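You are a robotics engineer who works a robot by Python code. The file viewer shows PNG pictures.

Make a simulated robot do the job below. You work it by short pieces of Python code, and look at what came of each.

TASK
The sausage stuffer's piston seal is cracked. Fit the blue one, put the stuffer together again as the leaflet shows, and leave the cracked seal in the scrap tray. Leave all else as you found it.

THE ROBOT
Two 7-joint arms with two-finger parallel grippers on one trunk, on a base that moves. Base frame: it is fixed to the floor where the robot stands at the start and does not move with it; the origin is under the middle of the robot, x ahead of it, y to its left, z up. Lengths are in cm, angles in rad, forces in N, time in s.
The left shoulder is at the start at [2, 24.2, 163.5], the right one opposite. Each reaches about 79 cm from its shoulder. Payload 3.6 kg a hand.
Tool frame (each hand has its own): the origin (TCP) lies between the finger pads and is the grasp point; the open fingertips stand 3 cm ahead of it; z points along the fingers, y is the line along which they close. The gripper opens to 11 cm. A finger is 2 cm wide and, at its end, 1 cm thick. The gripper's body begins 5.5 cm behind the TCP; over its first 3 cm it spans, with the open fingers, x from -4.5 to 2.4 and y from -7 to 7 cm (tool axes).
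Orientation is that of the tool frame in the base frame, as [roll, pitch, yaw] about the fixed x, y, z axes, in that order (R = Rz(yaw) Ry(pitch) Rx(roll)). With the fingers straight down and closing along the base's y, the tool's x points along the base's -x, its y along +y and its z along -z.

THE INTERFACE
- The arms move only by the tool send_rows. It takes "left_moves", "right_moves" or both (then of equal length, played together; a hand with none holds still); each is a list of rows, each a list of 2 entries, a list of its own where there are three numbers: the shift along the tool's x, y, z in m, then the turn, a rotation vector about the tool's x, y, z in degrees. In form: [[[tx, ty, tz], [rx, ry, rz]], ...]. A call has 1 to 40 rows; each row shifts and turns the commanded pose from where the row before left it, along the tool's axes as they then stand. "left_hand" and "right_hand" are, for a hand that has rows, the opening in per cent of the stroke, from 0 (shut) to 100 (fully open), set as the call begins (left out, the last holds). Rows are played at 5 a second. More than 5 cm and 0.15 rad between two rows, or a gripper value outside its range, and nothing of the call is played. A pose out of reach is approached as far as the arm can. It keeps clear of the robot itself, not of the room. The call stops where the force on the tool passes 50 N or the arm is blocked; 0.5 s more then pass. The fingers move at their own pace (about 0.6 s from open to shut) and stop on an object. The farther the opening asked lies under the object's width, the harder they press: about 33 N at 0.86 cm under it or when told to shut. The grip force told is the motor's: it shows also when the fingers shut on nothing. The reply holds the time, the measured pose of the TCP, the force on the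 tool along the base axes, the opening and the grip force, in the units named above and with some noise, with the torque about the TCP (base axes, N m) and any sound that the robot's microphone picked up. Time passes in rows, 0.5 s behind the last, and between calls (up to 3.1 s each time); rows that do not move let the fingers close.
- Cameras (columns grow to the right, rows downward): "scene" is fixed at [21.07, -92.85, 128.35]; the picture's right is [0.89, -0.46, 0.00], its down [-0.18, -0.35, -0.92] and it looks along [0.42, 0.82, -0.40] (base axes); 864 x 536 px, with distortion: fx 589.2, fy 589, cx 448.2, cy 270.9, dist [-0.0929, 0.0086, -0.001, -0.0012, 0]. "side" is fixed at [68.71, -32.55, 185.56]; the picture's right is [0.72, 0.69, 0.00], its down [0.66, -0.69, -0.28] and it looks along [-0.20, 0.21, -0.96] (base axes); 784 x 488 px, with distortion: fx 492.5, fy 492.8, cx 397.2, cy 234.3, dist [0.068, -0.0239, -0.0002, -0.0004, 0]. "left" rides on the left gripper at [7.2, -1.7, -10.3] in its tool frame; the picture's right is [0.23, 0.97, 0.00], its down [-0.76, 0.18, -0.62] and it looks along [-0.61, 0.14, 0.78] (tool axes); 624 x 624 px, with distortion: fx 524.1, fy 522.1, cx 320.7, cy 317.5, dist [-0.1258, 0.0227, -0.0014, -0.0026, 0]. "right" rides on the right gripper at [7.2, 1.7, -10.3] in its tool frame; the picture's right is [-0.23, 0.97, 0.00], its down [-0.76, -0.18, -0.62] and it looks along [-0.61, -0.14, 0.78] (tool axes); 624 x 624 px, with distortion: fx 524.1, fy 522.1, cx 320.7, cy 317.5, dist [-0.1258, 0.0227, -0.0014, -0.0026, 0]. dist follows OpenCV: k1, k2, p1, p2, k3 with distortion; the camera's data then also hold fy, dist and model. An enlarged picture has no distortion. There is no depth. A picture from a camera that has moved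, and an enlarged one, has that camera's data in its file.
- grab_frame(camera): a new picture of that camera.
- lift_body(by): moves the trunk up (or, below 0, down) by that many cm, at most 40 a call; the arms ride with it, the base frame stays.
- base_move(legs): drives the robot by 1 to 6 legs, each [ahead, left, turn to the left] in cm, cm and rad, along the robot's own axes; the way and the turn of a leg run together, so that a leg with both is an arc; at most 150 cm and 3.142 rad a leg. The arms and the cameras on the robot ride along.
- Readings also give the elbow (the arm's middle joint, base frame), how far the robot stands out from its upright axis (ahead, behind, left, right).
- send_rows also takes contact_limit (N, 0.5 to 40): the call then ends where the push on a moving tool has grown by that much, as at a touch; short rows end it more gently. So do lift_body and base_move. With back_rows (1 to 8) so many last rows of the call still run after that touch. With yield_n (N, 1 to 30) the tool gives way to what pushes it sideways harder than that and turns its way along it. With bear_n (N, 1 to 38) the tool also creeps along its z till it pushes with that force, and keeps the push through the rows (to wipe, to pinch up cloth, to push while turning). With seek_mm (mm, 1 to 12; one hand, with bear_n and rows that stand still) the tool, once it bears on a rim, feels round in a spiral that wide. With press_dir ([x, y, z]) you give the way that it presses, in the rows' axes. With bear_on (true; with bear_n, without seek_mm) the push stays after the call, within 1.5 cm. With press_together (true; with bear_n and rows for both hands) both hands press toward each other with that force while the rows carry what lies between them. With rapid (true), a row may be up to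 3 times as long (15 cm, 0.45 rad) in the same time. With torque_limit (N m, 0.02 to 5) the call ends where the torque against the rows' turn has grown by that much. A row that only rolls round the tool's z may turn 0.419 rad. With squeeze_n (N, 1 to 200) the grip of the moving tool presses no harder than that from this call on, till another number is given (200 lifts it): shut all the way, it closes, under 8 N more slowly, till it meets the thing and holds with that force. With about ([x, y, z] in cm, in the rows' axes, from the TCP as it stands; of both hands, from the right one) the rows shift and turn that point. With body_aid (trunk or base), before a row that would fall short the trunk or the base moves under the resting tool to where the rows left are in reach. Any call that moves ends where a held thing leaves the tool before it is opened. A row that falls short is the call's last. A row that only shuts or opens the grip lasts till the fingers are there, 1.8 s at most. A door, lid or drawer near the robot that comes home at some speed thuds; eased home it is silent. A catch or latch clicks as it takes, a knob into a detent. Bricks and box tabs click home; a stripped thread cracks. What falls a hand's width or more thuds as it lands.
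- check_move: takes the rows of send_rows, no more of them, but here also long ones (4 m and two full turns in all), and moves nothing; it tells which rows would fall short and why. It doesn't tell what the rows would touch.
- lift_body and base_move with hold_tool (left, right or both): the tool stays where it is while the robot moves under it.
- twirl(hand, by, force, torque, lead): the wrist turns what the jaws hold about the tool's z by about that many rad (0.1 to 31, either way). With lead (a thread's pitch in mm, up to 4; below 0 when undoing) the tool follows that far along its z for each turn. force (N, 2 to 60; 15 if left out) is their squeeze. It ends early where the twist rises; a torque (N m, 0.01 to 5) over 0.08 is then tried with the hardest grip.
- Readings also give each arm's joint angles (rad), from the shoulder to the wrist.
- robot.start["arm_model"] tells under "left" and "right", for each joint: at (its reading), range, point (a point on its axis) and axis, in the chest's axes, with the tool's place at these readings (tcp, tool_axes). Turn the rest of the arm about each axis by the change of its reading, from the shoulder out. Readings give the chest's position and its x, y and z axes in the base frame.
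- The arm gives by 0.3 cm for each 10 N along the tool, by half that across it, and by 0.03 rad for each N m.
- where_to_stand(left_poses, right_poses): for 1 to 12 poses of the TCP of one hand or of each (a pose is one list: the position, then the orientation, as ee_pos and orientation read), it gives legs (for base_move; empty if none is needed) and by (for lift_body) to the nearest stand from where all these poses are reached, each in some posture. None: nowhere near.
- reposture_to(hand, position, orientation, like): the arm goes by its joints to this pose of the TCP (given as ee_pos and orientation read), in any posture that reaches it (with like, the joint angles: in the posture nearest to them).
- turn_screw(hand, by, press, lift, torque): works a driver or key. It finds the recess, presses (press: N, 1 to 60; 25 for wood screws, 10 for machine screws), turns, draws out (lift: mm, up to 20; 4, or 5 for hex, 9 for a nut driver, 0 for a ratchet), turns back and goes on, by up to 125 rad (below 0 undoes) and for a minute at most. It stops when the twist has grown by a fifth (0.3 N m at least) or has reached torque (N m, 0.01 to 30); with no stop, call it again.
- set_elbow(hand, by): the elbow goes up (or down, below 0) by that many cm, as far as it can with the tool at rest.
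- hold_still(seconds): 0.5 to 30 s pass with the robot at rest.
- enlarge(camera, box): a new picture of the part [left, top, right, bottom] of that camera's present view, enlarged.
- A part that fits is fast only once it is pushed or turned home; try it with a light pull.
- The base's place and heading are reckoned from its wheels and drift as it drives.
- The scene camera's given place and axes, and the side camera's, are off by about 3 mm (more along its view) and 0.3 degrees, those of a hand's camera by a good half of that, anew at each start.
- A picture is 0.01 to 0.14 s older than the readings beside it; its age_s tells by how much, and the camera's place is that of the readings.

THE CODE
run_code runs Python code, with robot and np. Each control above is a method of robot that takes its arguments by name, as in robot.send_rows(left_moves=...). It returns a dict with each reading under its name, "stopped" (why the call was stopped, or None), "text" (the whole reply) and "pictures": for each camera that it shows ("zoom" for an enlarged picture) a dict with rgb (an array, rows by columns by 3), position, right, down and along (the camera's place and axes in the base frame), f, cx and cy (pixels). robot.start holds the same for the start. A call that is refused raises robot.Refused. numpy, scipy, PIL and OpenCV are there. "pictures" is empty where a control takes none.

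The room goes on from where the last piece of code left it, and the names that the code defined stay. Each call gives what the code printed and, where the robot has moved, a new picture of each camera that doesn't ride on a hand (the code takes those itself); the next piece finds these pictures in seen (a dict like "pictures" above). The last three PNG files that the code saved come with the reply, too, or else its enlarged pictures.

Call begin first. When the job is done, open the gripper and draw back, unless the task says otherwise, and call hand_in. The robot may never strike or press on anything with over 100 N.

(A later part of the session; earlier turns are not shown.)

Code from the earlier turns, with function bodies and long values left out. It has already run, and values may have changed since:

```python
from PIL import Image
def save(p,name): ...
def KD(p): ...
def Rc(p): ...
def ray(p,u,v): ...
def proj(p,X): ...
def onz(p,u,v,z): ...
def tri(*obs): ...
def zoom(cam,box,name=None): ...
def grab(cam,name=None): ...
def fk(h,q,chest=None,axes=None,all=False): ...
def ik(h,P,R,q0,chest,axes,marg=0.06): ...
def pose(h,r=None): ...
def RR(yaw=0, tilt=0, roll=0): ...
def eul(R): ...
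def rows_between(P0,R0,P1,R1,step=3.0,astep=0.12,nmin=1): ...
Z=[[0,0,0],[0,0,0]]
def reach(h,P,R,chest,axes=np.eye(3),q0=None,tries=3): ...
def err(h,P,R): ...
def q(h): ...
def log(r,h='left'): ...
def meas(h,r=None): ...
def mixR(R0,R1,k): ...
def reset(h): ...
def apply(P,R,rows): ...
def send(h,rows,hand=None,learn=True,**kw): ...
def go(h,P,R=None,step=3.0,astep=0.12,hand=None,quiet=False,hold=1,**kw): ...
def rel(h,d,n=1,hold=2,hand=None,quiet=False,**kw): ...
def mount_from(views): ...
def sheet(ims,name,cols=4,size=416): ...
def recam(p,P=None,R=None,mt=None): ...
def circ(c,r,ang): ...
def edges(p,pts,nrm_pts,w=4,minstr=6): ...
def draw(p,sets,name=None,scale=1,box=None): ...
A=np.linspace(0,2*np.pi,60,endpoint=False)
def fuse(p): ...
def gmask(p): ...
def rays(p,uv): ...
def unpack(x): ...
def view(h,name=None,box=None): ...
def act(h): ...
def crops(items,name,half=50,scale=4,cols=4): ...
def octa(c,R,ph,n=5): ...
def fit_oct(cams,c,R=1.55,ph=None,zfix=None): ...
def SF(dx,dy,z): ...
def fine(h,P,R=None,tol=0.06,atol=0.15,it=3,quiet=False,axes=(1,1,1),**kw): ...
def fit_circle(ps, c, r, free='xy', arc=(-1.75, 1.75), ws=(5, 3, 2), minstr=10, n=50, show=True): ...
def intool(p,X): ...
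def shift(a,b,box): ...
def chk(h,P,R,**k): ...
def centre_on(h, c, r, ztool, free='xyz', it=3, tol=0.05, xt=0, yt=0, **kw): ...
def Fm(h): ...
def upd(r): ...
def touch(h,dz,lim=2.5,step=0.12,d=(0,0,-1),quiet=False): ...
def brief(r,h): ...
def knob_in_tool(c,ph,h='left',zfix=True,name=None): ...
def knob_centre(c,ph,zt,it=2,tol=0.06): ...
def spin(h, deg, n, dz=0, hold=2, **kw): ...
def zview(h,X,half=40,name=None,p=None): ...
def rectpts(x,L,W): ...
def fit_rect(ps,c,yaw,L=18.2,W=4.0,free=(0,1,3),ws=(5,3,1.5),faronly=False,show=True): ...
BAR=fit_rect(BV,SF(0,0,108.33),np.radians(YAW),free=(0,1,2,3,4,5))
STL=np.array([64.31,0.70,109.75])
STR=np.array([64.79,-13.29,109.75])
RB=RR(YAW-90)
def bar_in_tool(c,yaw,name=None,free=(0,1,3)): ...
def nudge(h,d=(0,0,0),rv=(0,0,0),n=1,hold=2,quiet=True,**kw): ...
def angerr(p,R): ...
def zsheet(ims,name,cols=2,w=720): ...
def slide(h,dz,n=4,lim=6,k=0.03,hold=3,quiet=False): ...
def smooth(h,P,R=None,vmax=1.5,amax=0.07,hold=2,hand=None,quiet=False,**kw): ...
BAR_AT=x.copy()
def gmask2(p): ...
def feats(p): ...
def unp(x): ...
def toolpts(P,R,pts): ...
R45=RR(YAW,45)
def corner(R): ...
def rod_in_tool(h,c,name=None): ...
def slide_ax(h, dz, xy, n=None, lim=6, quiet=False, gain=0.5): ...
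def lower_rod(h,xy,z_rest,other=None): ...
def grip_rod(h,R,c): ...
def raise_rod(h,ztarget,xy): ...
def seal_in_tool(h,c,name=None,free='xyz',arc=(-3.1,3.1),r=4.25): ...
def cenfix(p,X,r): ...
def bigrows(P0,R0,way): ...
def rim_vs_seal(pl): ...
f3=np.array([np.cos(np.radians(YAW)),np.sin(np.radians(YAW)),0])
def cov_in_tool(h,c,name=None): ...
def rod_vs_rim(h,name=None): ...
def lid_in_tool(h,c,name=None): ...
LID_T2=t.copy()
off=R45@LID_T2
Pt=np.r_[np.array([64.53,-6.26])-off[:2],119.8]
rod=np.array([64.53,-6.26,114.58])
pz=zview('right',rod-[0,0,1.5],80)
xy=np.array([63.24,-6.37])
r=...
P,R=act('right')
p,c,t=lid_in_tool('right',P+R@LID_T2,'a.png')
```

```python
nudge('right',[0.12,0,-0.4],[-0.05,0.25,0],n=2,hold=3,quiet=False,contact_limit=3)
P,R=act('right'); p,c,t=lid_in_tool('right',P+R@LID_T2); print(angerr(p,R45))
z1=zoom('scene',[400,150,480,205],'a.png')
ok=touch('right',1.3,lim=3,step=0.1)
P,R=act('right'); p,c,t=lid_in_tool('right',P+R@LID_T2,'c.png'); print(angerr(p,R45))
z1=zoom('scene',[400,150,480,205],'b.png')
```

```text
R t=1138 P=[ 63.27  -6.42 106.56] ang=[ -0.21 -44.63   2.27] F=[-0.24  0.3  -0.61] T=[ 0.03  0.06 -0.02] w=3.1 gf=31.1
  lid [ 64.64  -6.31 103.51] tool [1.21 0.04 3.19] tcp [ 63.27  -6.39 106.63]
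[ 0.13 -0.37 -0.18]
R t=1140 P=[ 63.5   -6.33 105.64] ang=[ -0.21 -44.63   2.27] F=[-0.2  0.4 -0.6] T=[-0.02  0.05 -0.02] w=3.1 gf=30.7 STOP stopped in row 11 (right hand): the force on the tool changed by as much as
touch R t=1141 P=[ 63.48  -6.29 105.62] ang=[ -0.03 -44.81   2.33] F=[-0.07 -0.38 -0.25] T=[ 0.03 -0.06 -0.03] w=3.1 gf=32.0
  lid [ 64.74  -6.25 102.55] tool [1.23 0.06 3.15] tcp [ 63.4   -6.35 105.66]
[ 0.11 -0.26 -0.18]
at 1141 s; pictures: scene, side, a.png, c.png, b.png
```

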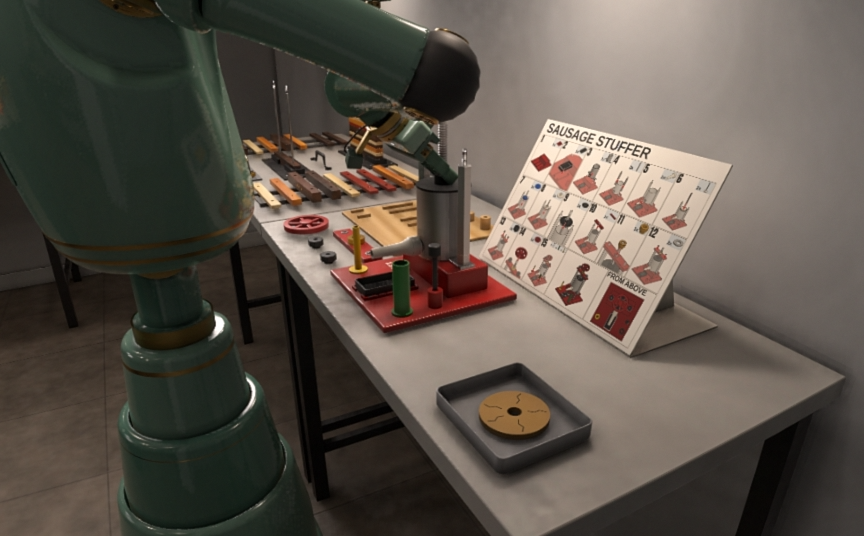

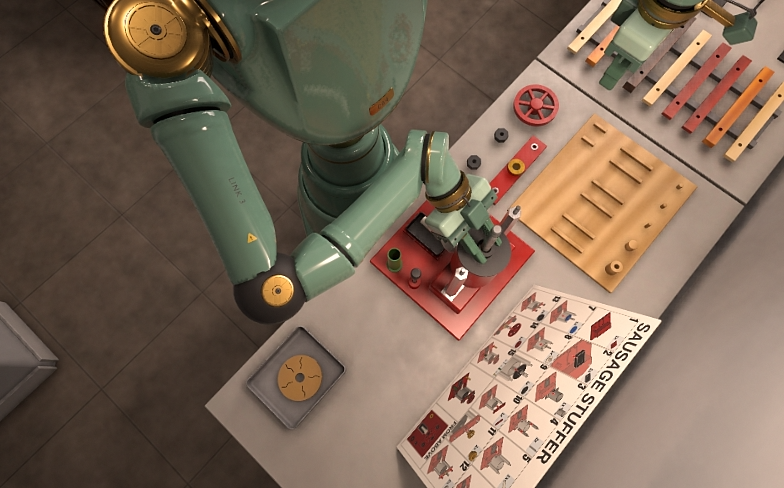

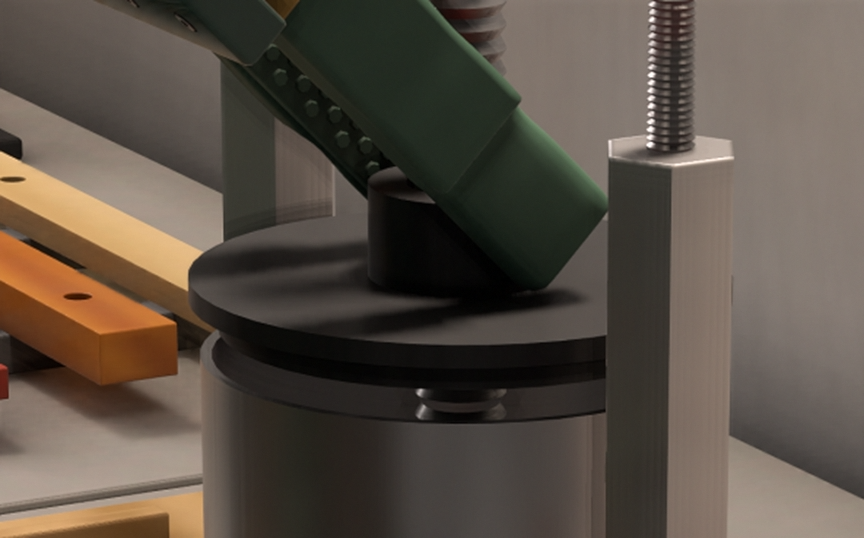

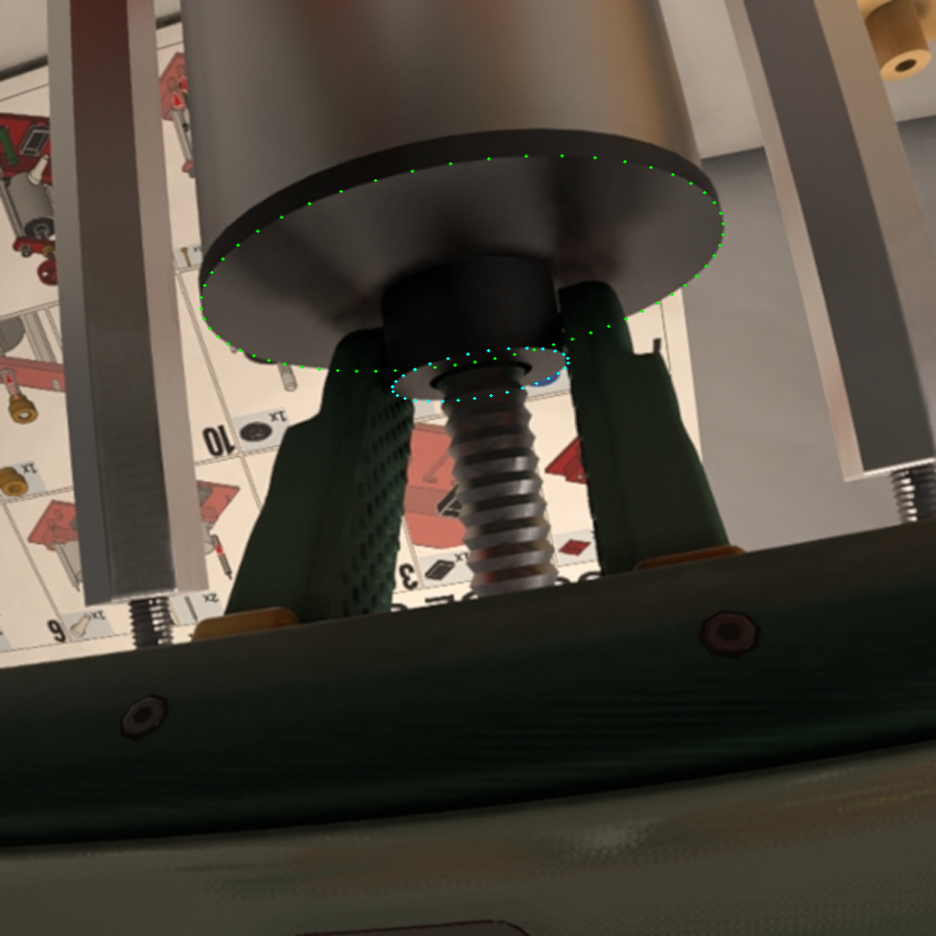

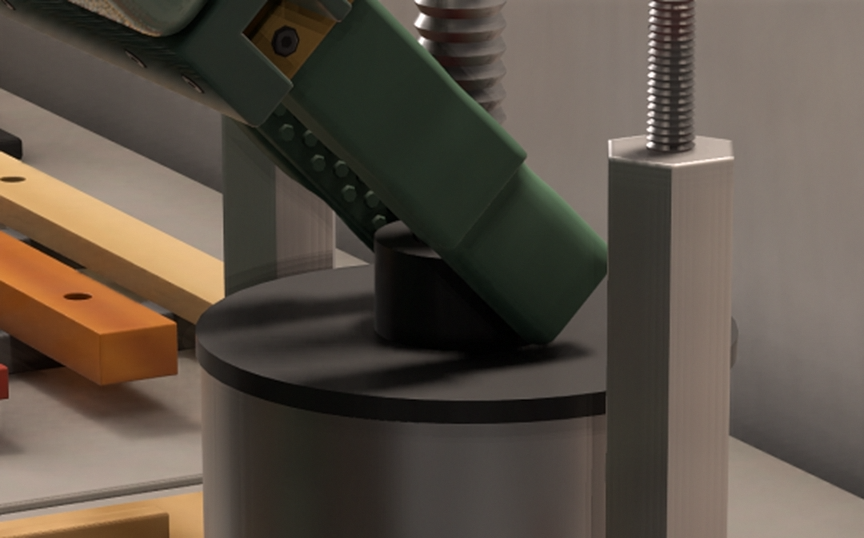

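```python
nudge('right',[-0.11,0,0],hold=3,quiet=False)
z1=zoom('scene',[400,150,480,205],'a.png')
for k in range(4):
    r=rel('right',[0,0,-0.13],n=2,hold=3,learn=False,contact_limit=12)
    if Fm('right')[2]>8 or r['stopped']: break
P,R=act('right'); p,c,t=lid_in_tool('right',P+R@LID_T2); print(angerr(p,R45))
z1=zoom('scene',[400,150,480,205],'b.png')
```

```text
R t=1142 P=[ 63.24  -6.39 105.59] ang=[ -0.21 -44.58   2.21] F=[ 0.05  0.3  -0.4 ] T=[-0.01 -0.01 -0.02] w=3.1 gf=31.6
R t=1143 P=[ 63.2   -6.44 105.63] ang=[  0.03 -44.98   2.04] F=[0.21 0.65 2.52] T=[ 0.08 -0.14  0.01] w=3.1 gf=31.6
R t=1144 P=[ 63.2   -6.45 105.63] ang=[  0.03 -44.98   2.04] F=[-0.76 -1.22  5.75] T=[-0.01  0.07  0.03] w=3.1 gf=31.2
R t=1145 P=[ 63.2   -6.45 105.63] ang=[  0.03 -44.98   2.04] F=[-0.97 -0.96  8.3 ] T=[0.04 0.01 0.05] w=3.1 gf=31.5
  lid [ 64.51  -6.28 102.55] tool [1.25 0.06 3.12] tcp [ 63.19  -6.39 105.65]
[ 0.    0.06 -0.11]
at 1145 s; pictures: scene, side, a.png, b.png
```

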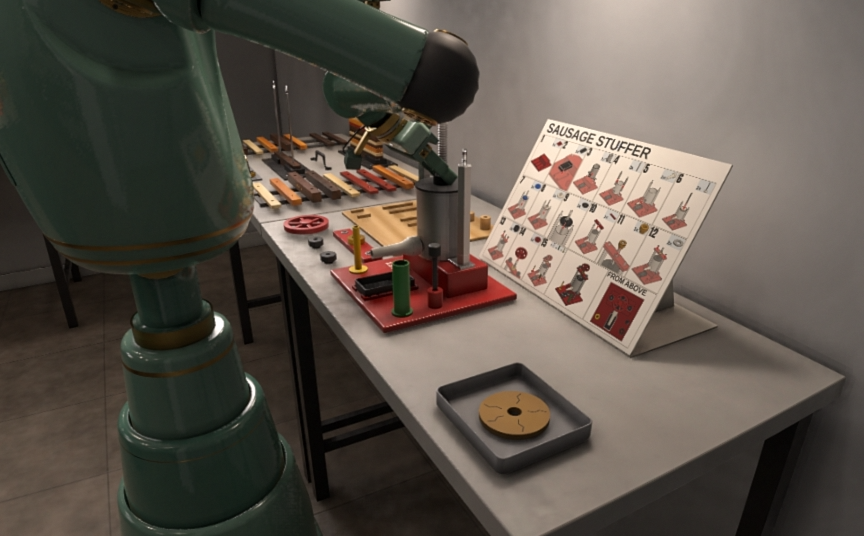

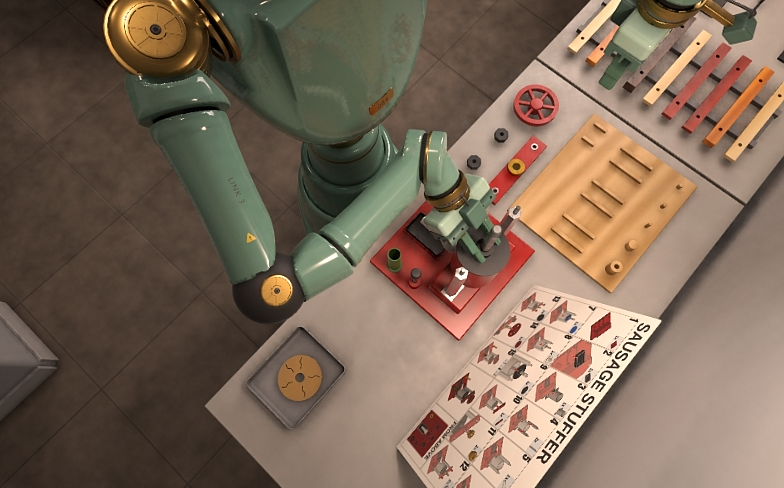

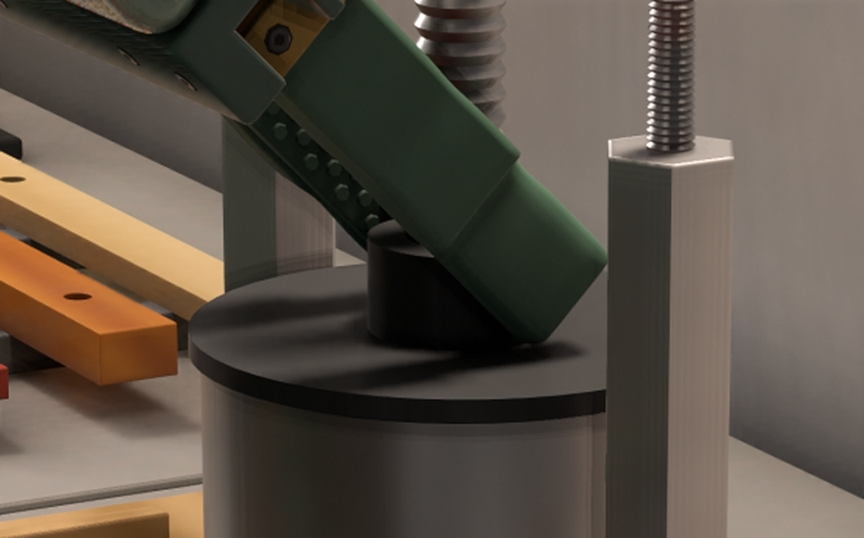

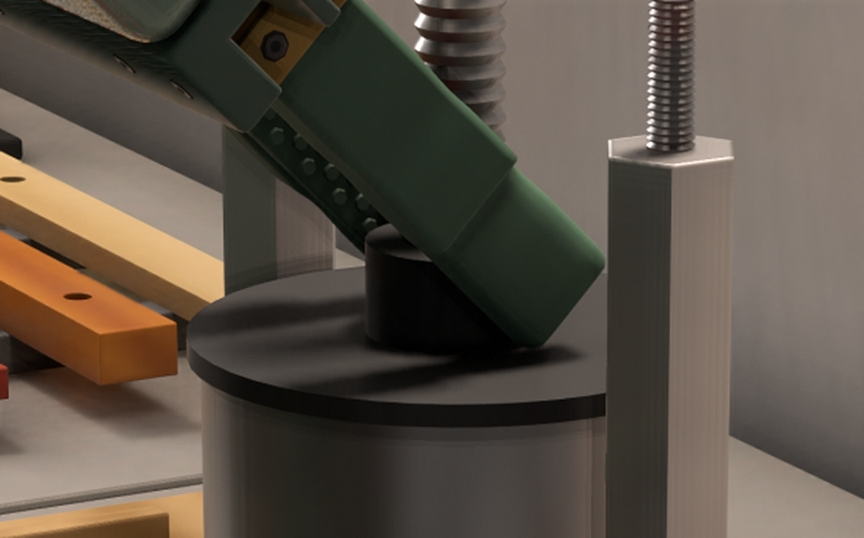

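```python
r=rel('right',[0,0,0.3],n=2,hold=3,learn=False)
r=send('right',[Z]*5,hand=45); brief(r,'right')
r=rel('right',-0.3*f3+[0,0,0.8],n=2,contact_limit=4,learn=False)
P,R=act('right'); p,c,t=lid_in_tool('right',[64.55,-6.28,102.56],'a.png')
r=rel('right',-3.5*f3+[0,0,2],n=5,contact_limit=4,learn=False)
reset('right')
for P_,R_,st in [([59.5,-6.4,112],R45,2),([60,-6.4,121],R45,2.5),([66,-29.5,121],R45,3),([57.5,-48,118],RR(0),3)]:
    r=go('right',P_,R_,step=st)
    if r['stopped'] or 'out of reach' in r['text']: break
q('right')
z1=zoom('scene',[385,85,505,205],'b.png')
z2=zoom('side',[440,205,530,295],'c.png')
```

```text
R t=1146 P=[ 63.22  -6.46 105.64] ang=[ -0.03 -44.98   2.04] F=[-0.14  0.15  1.48] T=[ 0.03 -0.1   0.  ] w=3.1 gf=31.4
R t=1148 P=[ 63.27  -6.4  105.48] ang=[ -0.09 -44.86   2.15] F=[-0.16  0.02  0.07] T=[ 0.    0.01 -0.01] w=4.92 gf=0.0
R t=1149 P=[ 62.89  -6.26 106.34] ang=[ -0.15 -45.03   2.04] F=[-0.28 -0.47  0.47] T=[-0.01  0.    0.  ] w=4.92 gf=0.2
  lid [ 64.62  -6.27 102.61] tool [1.53 0.01 3.89] tcp [ 62.95  -6.34 106.44]
R t=1151 P=[ 59.34  -6.39 108.12] ang=[ -0.09 -44.98   2.04] F=[-0.05 -0.07 -0.43] T=[-0.01 -0.04  0.  ] w=4.92 gf=0.0
R t=1152 P=[ 59.49  -6.6  112.1 ] ang=[ -0.03 -44.98   2.04] F=[ 0.7 -0.2  0.6] T=[0.01 0.   0.01] w=4.92 gf=0.1
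R t=1153 P=[ 59.83  -6.35 121.06] ang=[ -0.03 -44.98   2.04] F=[-0.1 -0.5  0.1] T=[0.02 0.01 0.03] w=4.92 gf=0.1
R t=1155 P=[ 66.32 -29.51 120.86] ang=[ -0.09 -44.98   2.04] F=[ 0.9  0.4 -0.3] T=[ 0.02  0.03 -0.02] w=4.92 gf=0.0
R t=1157 P=[ 57.62 -47.91 118.1 ] ang=[ 0.03 -0.11  0.03] F=[1. 0. 0.] T=[-0.01  0.   -0.01] w=4.92 gf=0.1
right [ 1.26  1.44 -1.13  1.79  2.24 -2.06  1.03] elbow [29.29, -54.75, 134.42] chest [20.95, -0.11, 135.54] ["right joints allow a turn about the tool's z of: [1.92, -4.014]"]
at 1157 s; pictures: scene, side, a.png, b.png, c.png
```

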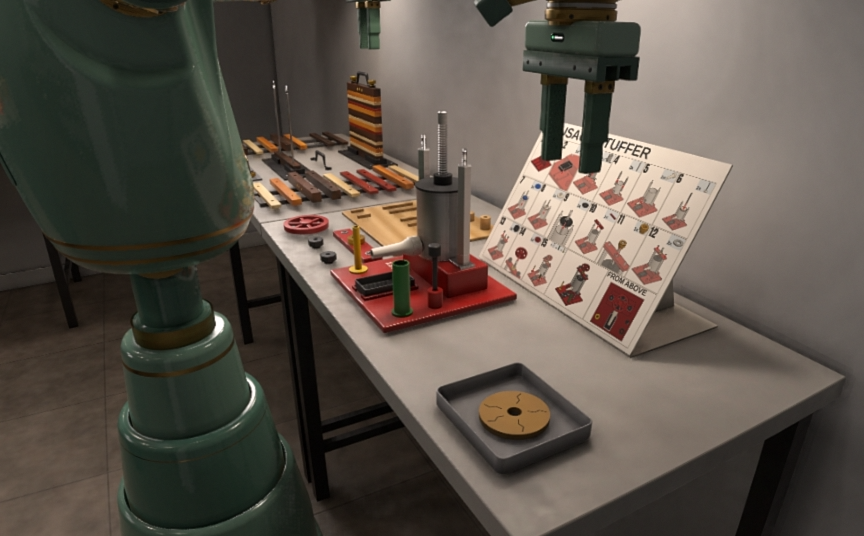

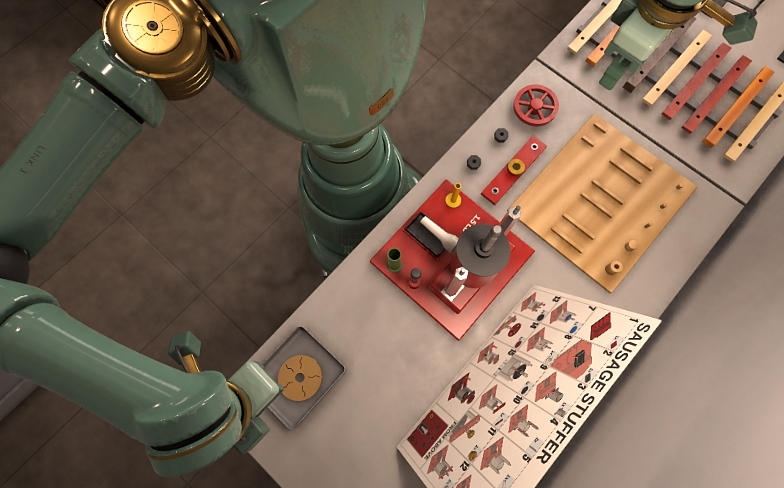

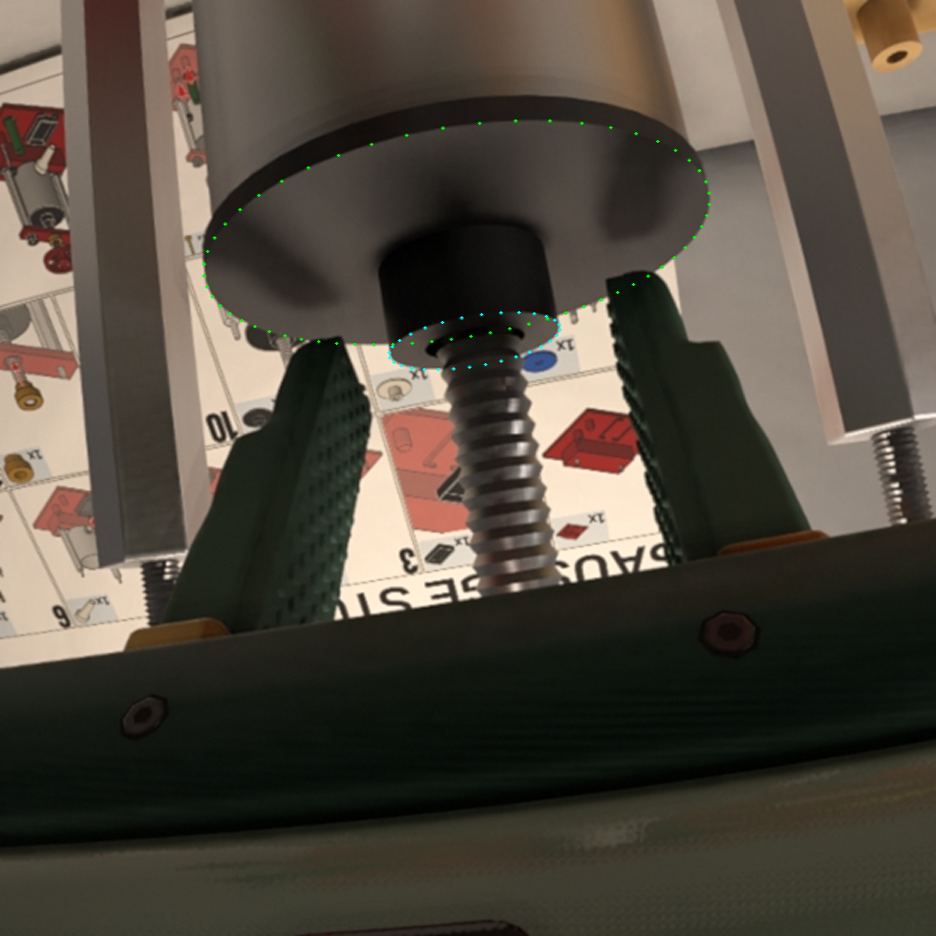

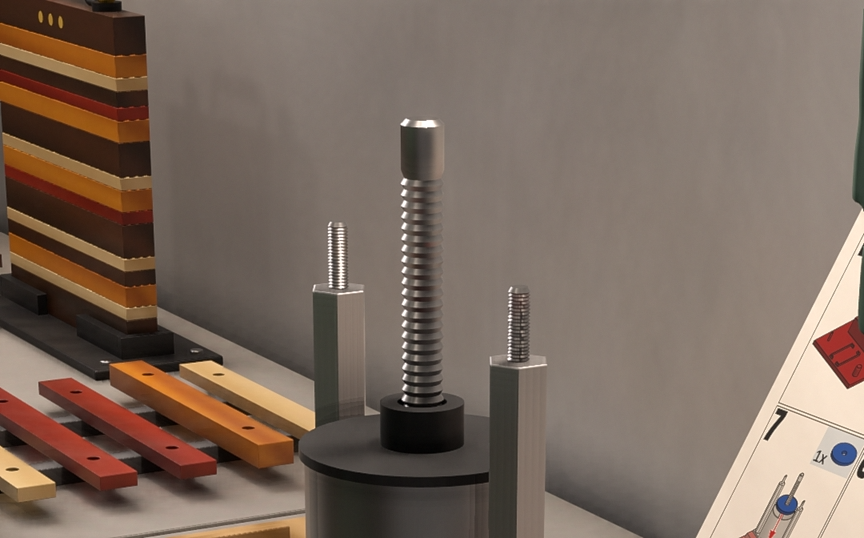

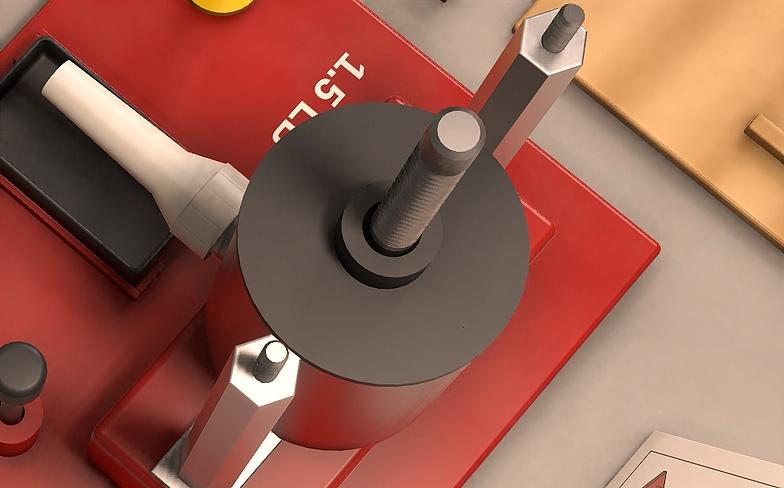

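```python
r=go('left',[62,20,124],RB,hand=52)
r=go('left',[64.56,-6.3,124],RB)
r=smooth('left',[64.56,-6.3,119.5],RB)
q('left')
p=view('left')
sets=[]
for nm,c,rr in [('STL',STL,0.3),('STR',STR,0.3),('ROD',np.array([64.55,-6.27,114.58]),0.6)]:
    print(nm,proj(p,c)); sets.append(circ(np.array(c)[:3],rr,A[::4]))
draw(p,sets,'a.png',1.5)
print(BAR,BAR_AT)
z2=zoom('side',[470,125,560,215],'c.png')
```

```text
L t=1160 P=[ 62.04  19.94 124.01] ang=[ -0.32   0.   -87.98] F=[-0.6 -0.9 -0.3] T=[ 0.01 -0.02 -0.03] w=5.75 gf=0.0
L t=1163 P=[ 64.37  -6.74 124.12] ang=[ -0.09   0.   -88.04] F=[-0.9 -0.8  0.5] T=[-0.02 -0.03  0.01] w=5.75 gf=0.0
L t=1164 P=[ 64.53  -6.42 119.31] ang=[ -0.15   0.06 -88.15] F=[ 0.03 -0.14  0.2 ] T=[ 0.01  0.01 -0.01] w=5.75 gf=0.0
left [ 1.72 -0.02 -1.65  1.28  2.29 -1.85  0.34] elbow [53.99, 20.5, 139.34] chest [20.78, -0.05, 135.88] ["left joints allow a turn about the tool's z of: [3.84, -3.142]"]
STL [367.   -44.08]
STR [285.86 294.68]
ROD [319.43 208.87]
[ 64.53  -6.28 108.35   0.04  18.26   3.95] [56.45 17.87 85.2   0.04 18.26  3.95]
at 1164 s; pictures: scene, side, a.png, c.png
```

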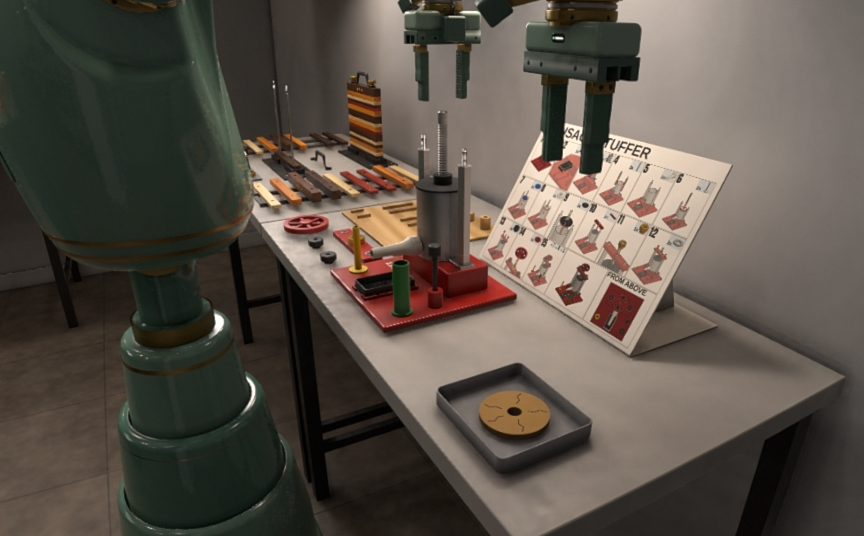

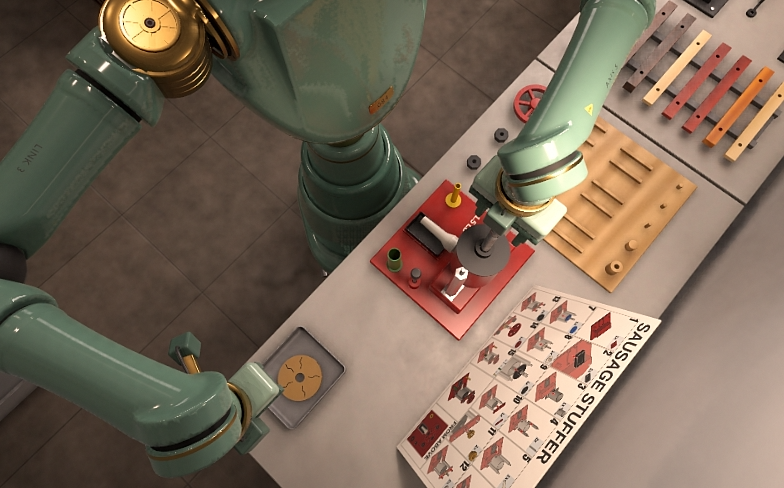

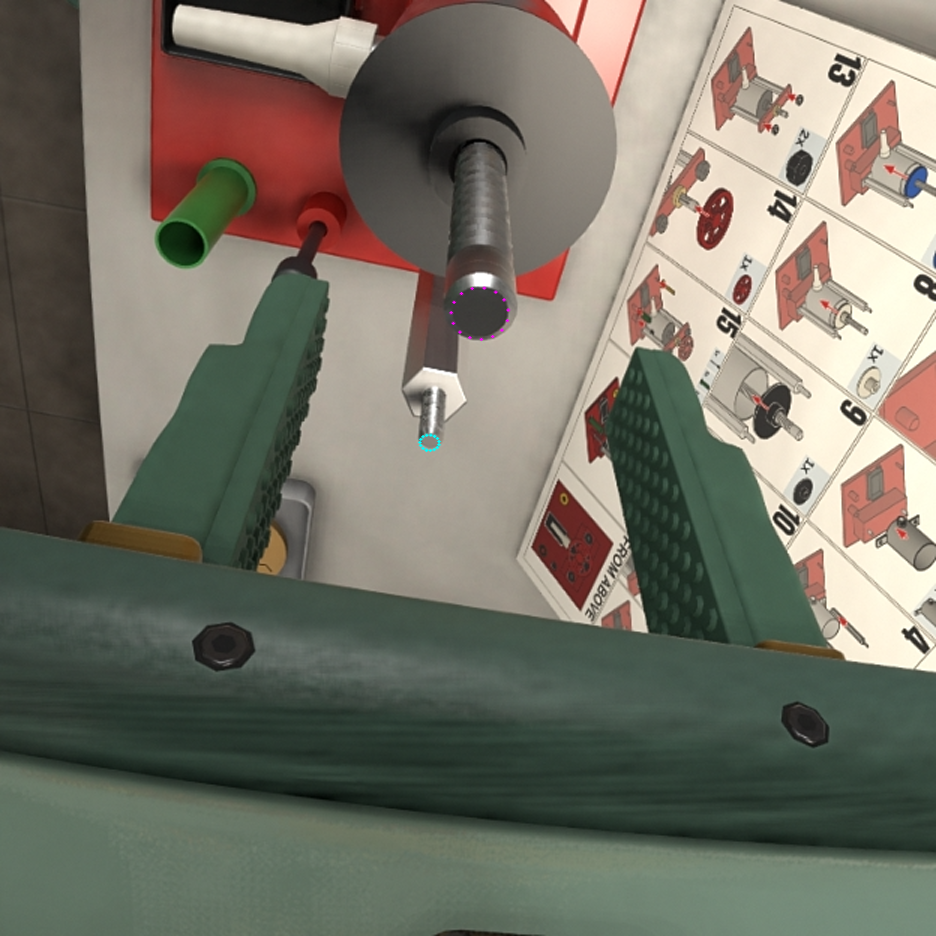

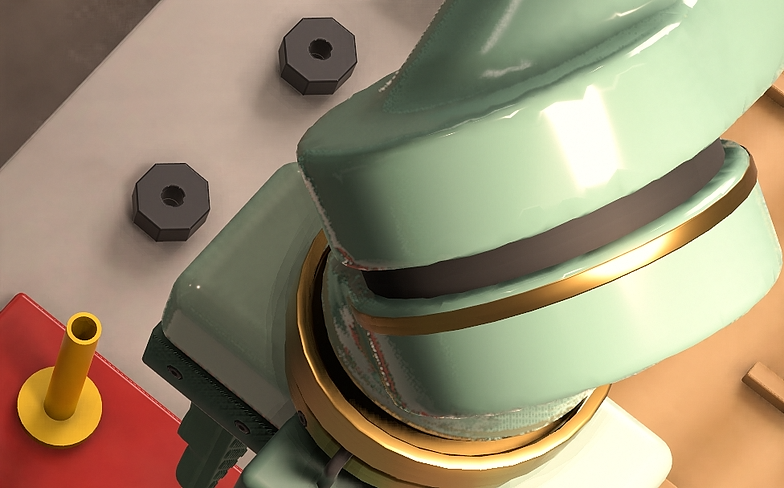

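```python
r=go('left',[64.56,-6.3,122],RB)
r=go('left',[56.4,17.8,120],RB)
r=go('left',[56.4,21.8,98],RB); q('left')
p=view('left','a.png')
cb=BAR_AT[:3]; ub=np.array([-np.sin(BAR_AT[3]),np.cos(BAR_AT[3]),0])
W1=cb+7*ub; W2=cb-7*ub
p1=zview('left',W1,36); p2=zview('left',W2,36)
print(proj(p,W1),proj(p,W2))
im=np.hstack([draw(p1,[circ(W1+[0,0,0.16],0.8,A[::2]),circ(W1+[0,0,0.16],0.42,A[::3])]),draw(p2,[circ(W2+[0,0,0.16],0.8,A[::2]),circ(W2+[0,0,0.16],0.42,A[::3])])]); Image.fromarray(im).save('b.png')
```

```text
L t=1165 P=[ 64.31  -6.21 122.11] ang=[ -0.03  -0.17 -88.15] F=[ 0.4 -0.7  0.3] T=[ 0.02  0.02 -0.01] w=5.75 gf=0.0
L t=1167 P=[ 56.42  18.01 120.02] ang=[ -0.21   0.06 -88.21] F=[ 0.2 -0.1 -0.1] T=[ 0.    0.04 -0.01] w=5.75 gf=0.2
L t=1169 P=[56.34 21.97 97.95] ang=[ -0.26   0.06 -88.21] F=[-0.2 -0.3 -0.5] T=[-0.01  0.   -0.01] w=5.75 gf=0.1
left [ 1.23  0.86 -1.75  1.95  1.59 -1.48  0.07] elbow [43.46, 45.75, 126.9] chest [20.77, -0.1, 136.02] ["left joints allow a turn about the tool's z of: [2.967, -2.793]"]
[332.98  59.72] [274.05 318.56]
at 1169 s; pictures: scene, side, a.png, b.png
```

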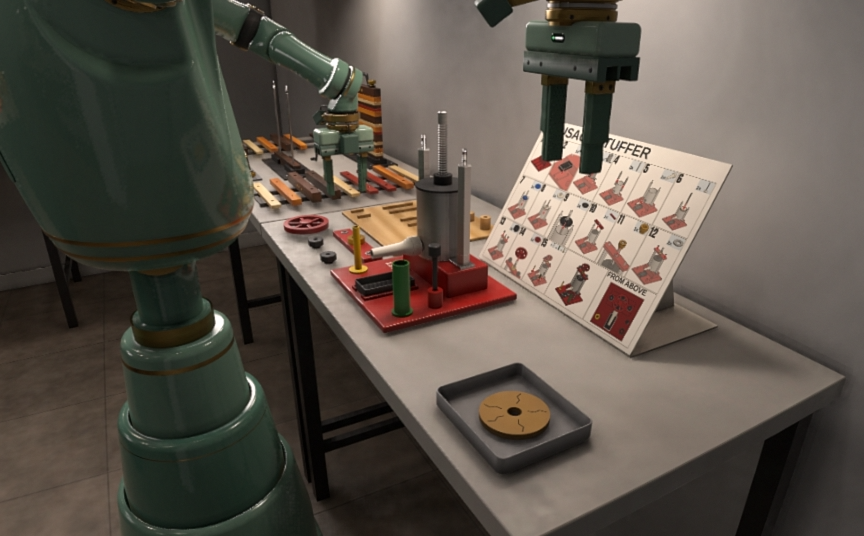

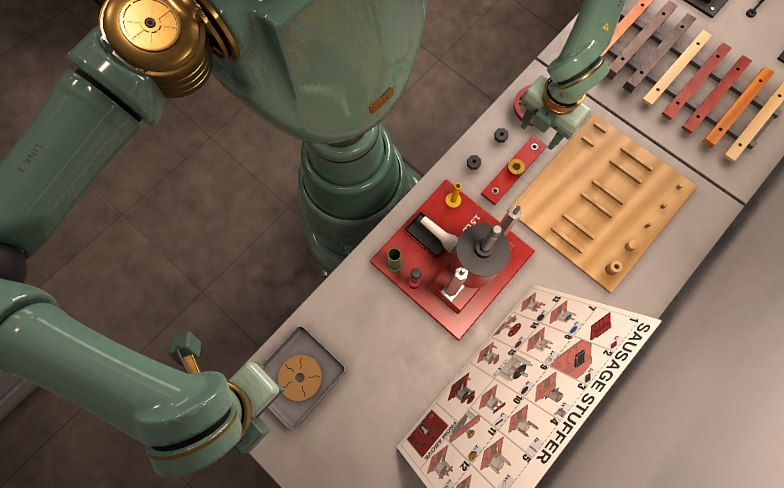

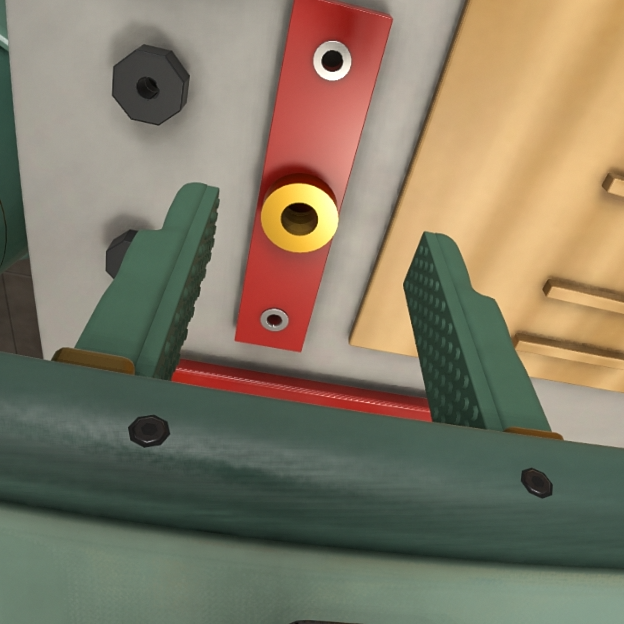

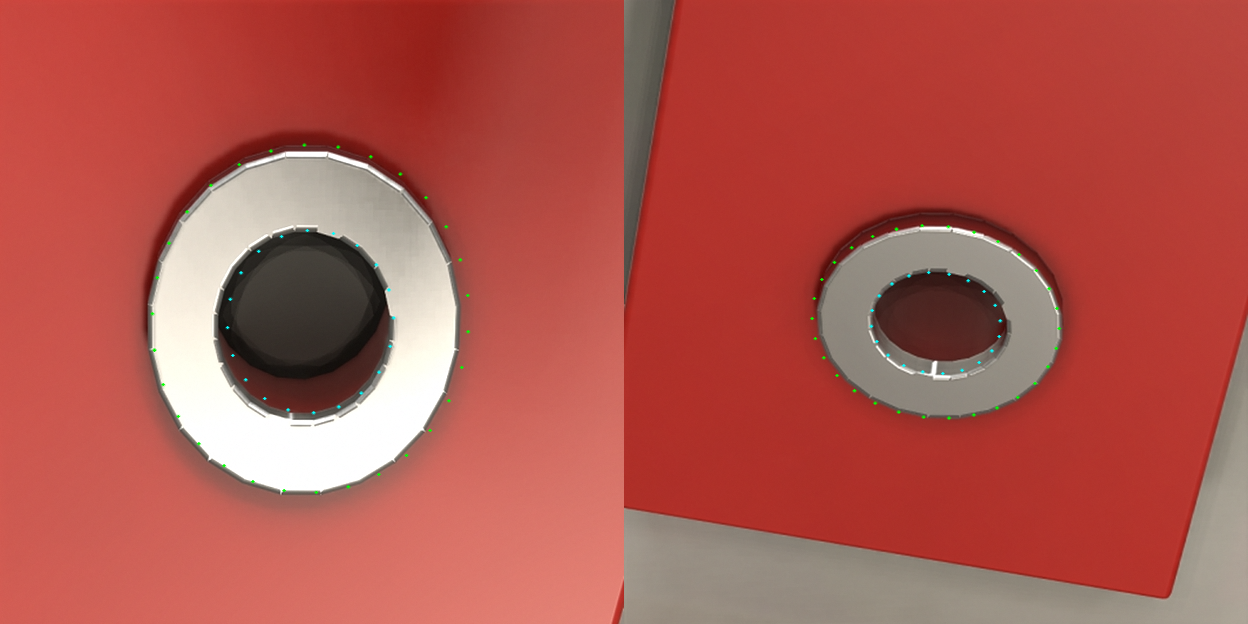

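```python
r=go('left',[56.45,17.87,92],RB,step=2)
p,x,t,dy=bar_in_tool(BAR_AT[:3],BAR_AT[3])
r=smooth('left',[x[0],x[1],88.3],RB,vmax=1,contact_limit=4)
for k in range(3):
    p,x,t,dy=bar_in_tool(x[:3],x[3])
    e=p['est'][1]@(t-[0,0,2.05]); a=angerr(p,RB); a[2]=dy
    if np.linalg.norm(e[:2])<0.06 and abs(e[2])<0.08 and abs(dy)<0.3: break
    nudge('left',e*(1 if k==0 else 0.8),a*(np.abs(a)>0.15),n=max(1,int(np.linalg.norm(e)/0.3)),contact_limit=4,quiet=False)
p,x,t,dy=bar_in_tool(x[:3],x[3],'a.png')
```

```text
L t=1170 P=[56.61 17.95 91.98] ang=[ -0.21   0.11 -88.1 ] F=[0.8 0.3 0.2] T=[ 0.02 -0.02 -0.01] w=5.75 gf=0.1
  bar [56.42 17.99 85.2 ] 2.05 tool [ 0.07 -0.17  6.8 ] dyaw 0.26 tcp [56.61 17.92 92.  ] tilt [-0.2   0.04]
L t=1173 P=[56.41 17.95 88.55] ang=[ -0.09   0.   -88.21] F=[0.12 0.08 0.  ] T=[-0.02  0.   -0.01] w=5.75 gf=0.1
  bar [56.61 10.56 85.2 ] 2.04 tool [-7.42 -0.06  3.27] dyaw 0.25 tcp [56.44 17.98 88.47] tilt [-0.1  -0.01]
L t=1178 P=[56.79 10.53 87.33] ang=[ -0.09  -0.06 -88.1 ] F=[0.03 0.29 0.2 ] T=[ 0.05 -0.02 -0.01] w=5.75 gf=0.0
Traceback (most recent call last):
  File "code137", line 5, in <module>
    p,x,t,dy=bar_in_tool(x[:3],x[3])
             ~~~~~~~~~~~^^^^^^^^^^^^
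  File "code54", line 8, in bar_in_tool
    p=view('left'); x=fit_rect(p,c,yaw,BAR[4],BAR[5],free=free,show=False)
                      ~~~~~~~~^^^^^^^^^^^^^^^^^^^^^^^^^^^^^^^^^^^^^^^^^^^^
  File "code53", line 22, in fit_rect
    s=least_squares(f,x[idx],loss='cauchy',f_scale=0.015); x[idx]=s.x
  File "code53", line 21, in f
    return np.concatenate(o)
           ~~~~~~~~~~~~~~^^^
ValueError: need at least one array to concatenate
at 1178 s; pictures: scene, side
```

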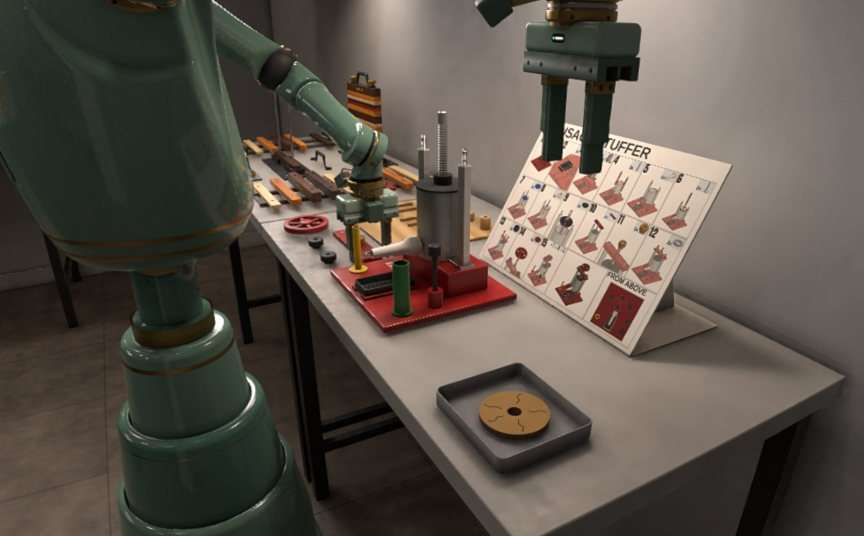

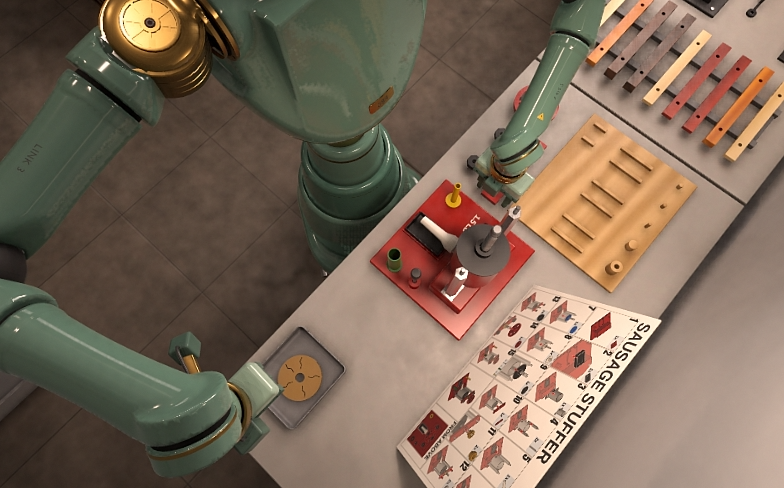

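```python
p=view('left','a.png')
z=zoom('scene',[320,190,420,290],'b.png')
r=go('left',[56.45,17.93,87.9],RB,step=1,contact_limit=4)
def bush_in_tool(c,name=None):
    p=view('left'); x=fit_circle(p,c,1.8,'xy',arc=(-3.1,3.1),ws=(6,3,1.5),n=60,show=False); t=intool(p,x[:3])
    print('  bush',x[:3],'tool',t,'tcp',p['est'][0],angerr(p,RB))
    if name: draw(p,[circ(x[:3],1.8,A)],name,1.5)
    return p,x[:3],t
p,cbush,t=bush_in_tool([56.43,17.93,86.37],'c.png')
```

```text
L t=1182 P=[56.67 17.65 87.76] ang=[ -0.09   0.11 -88.27] F=[ 1.1 -0.1  0.6] T=[ 0.02 -0.01 -0.04] w=5.75 gf=0.0
  bush [56.48 17.9  86.37] tool [ 0.24 -0.17  1.4 ] tcp [56.66 17.67 87.77] [-0.01 -0.05  0.25]
at 1182 s; pictures: scene, side, a.png, b.png, c.png
```

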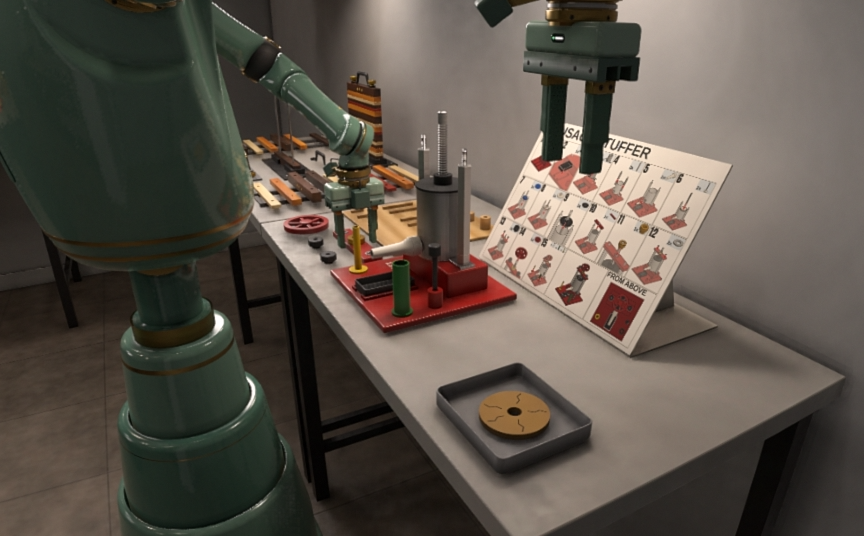

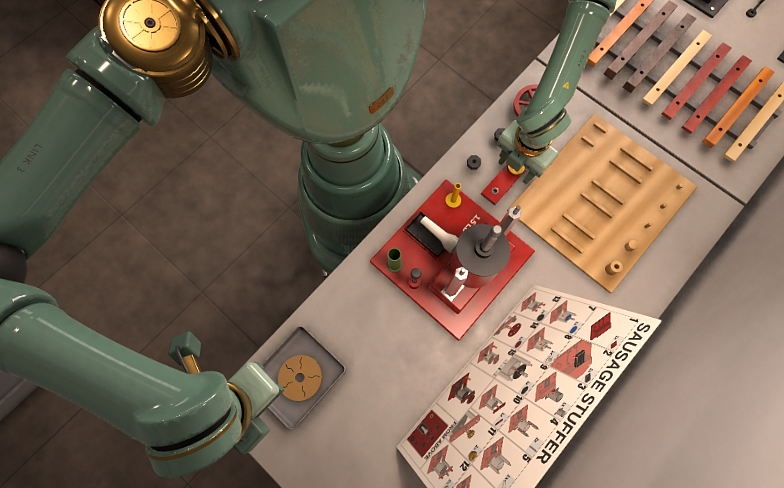

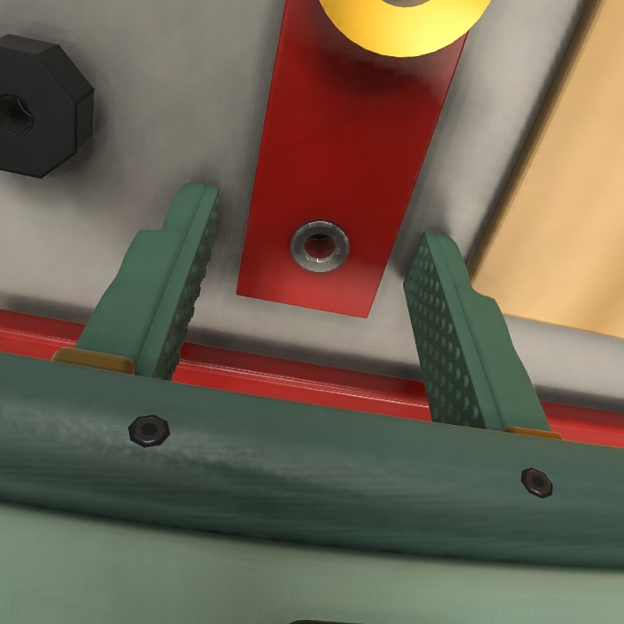

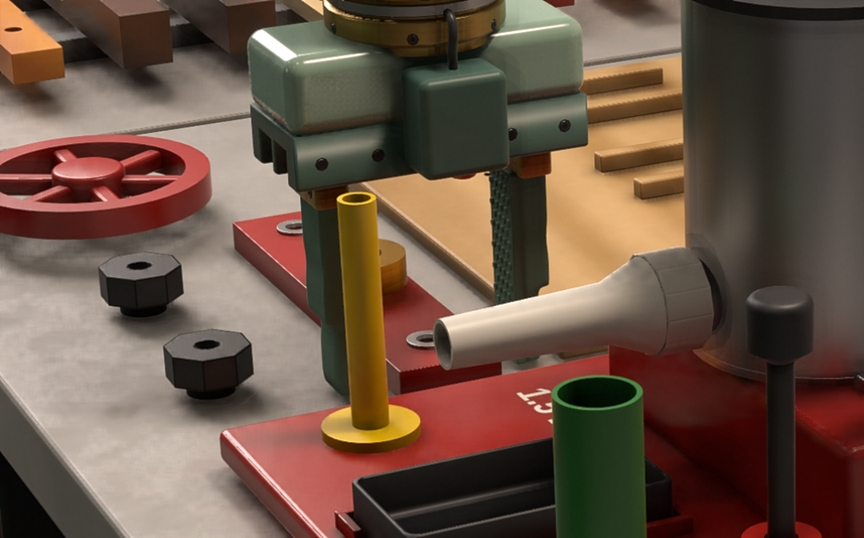

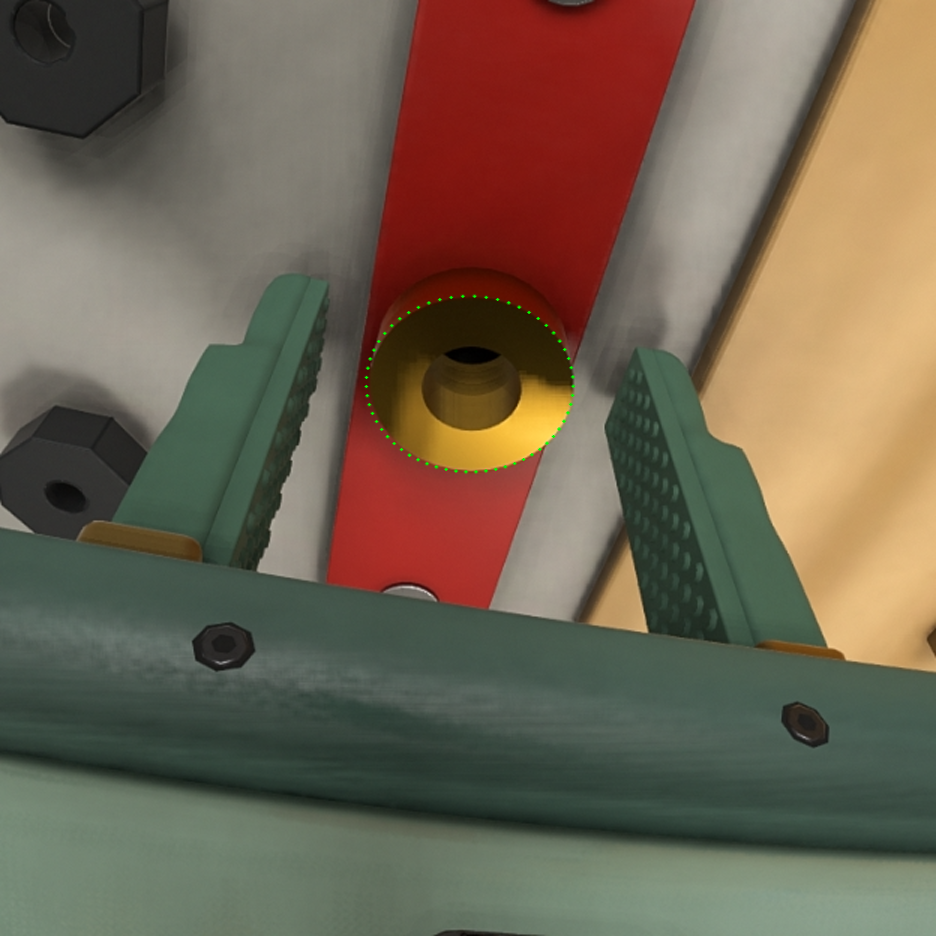

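```python
for k in range(4):
    e=p['est'][1]@(t-[0,0,0.86])
    assert np.linalg.norm(e)<1.0
    if np.linalg.norm(e[:2])<0.06 and abs(e[2])<0.08: break
    a=angerr(p,RB)
    nudge('left',e*(0.9 if k==0 else 0.7),a*(np.abs(a)>0.2)*0.7,n=2,contact_limit=4)
    p,cbush,t=bush_in_tool(cbush)
p,x,tb,dy=bar_in_tool([cbush[0],cbush[1],85.2],BAR_AT[3],'a.png',free=(0,3))
```

```text
bush [56.51 17.98 86.37] tool [-0.01  0.04  1.  ] tcp [56.47 17.99 87.37] [ 0.   -0.08  0.18]
  bush [56.5  17.95 86.37] tool [-0.08 -0.04  0.94] tcp [56.53 18.03 87.31] [-0.   -0.05  0.24]
  bush [56.53 17.94 86.37] tool [-0.14  0.01  0.92] tcp [56.52 18.07 87.3 ] [-0.05 -0.08 -0.3 ]
  bush [56.53 17.87 86.37] tool [-0.06  0.01  0.98] tcp [56.52 17.93 87.35] [ 0.   -0.09  0.13]
  bar [56.46 17.87 85.2 ] 2.13 tool [-0.06 -0.06  2.15] dyaw 0.28 tcp [56.52 17.93 87.35] tilt [-0.09 -0.  ]
at 1186 s; pictures: scene, side, a.png
```

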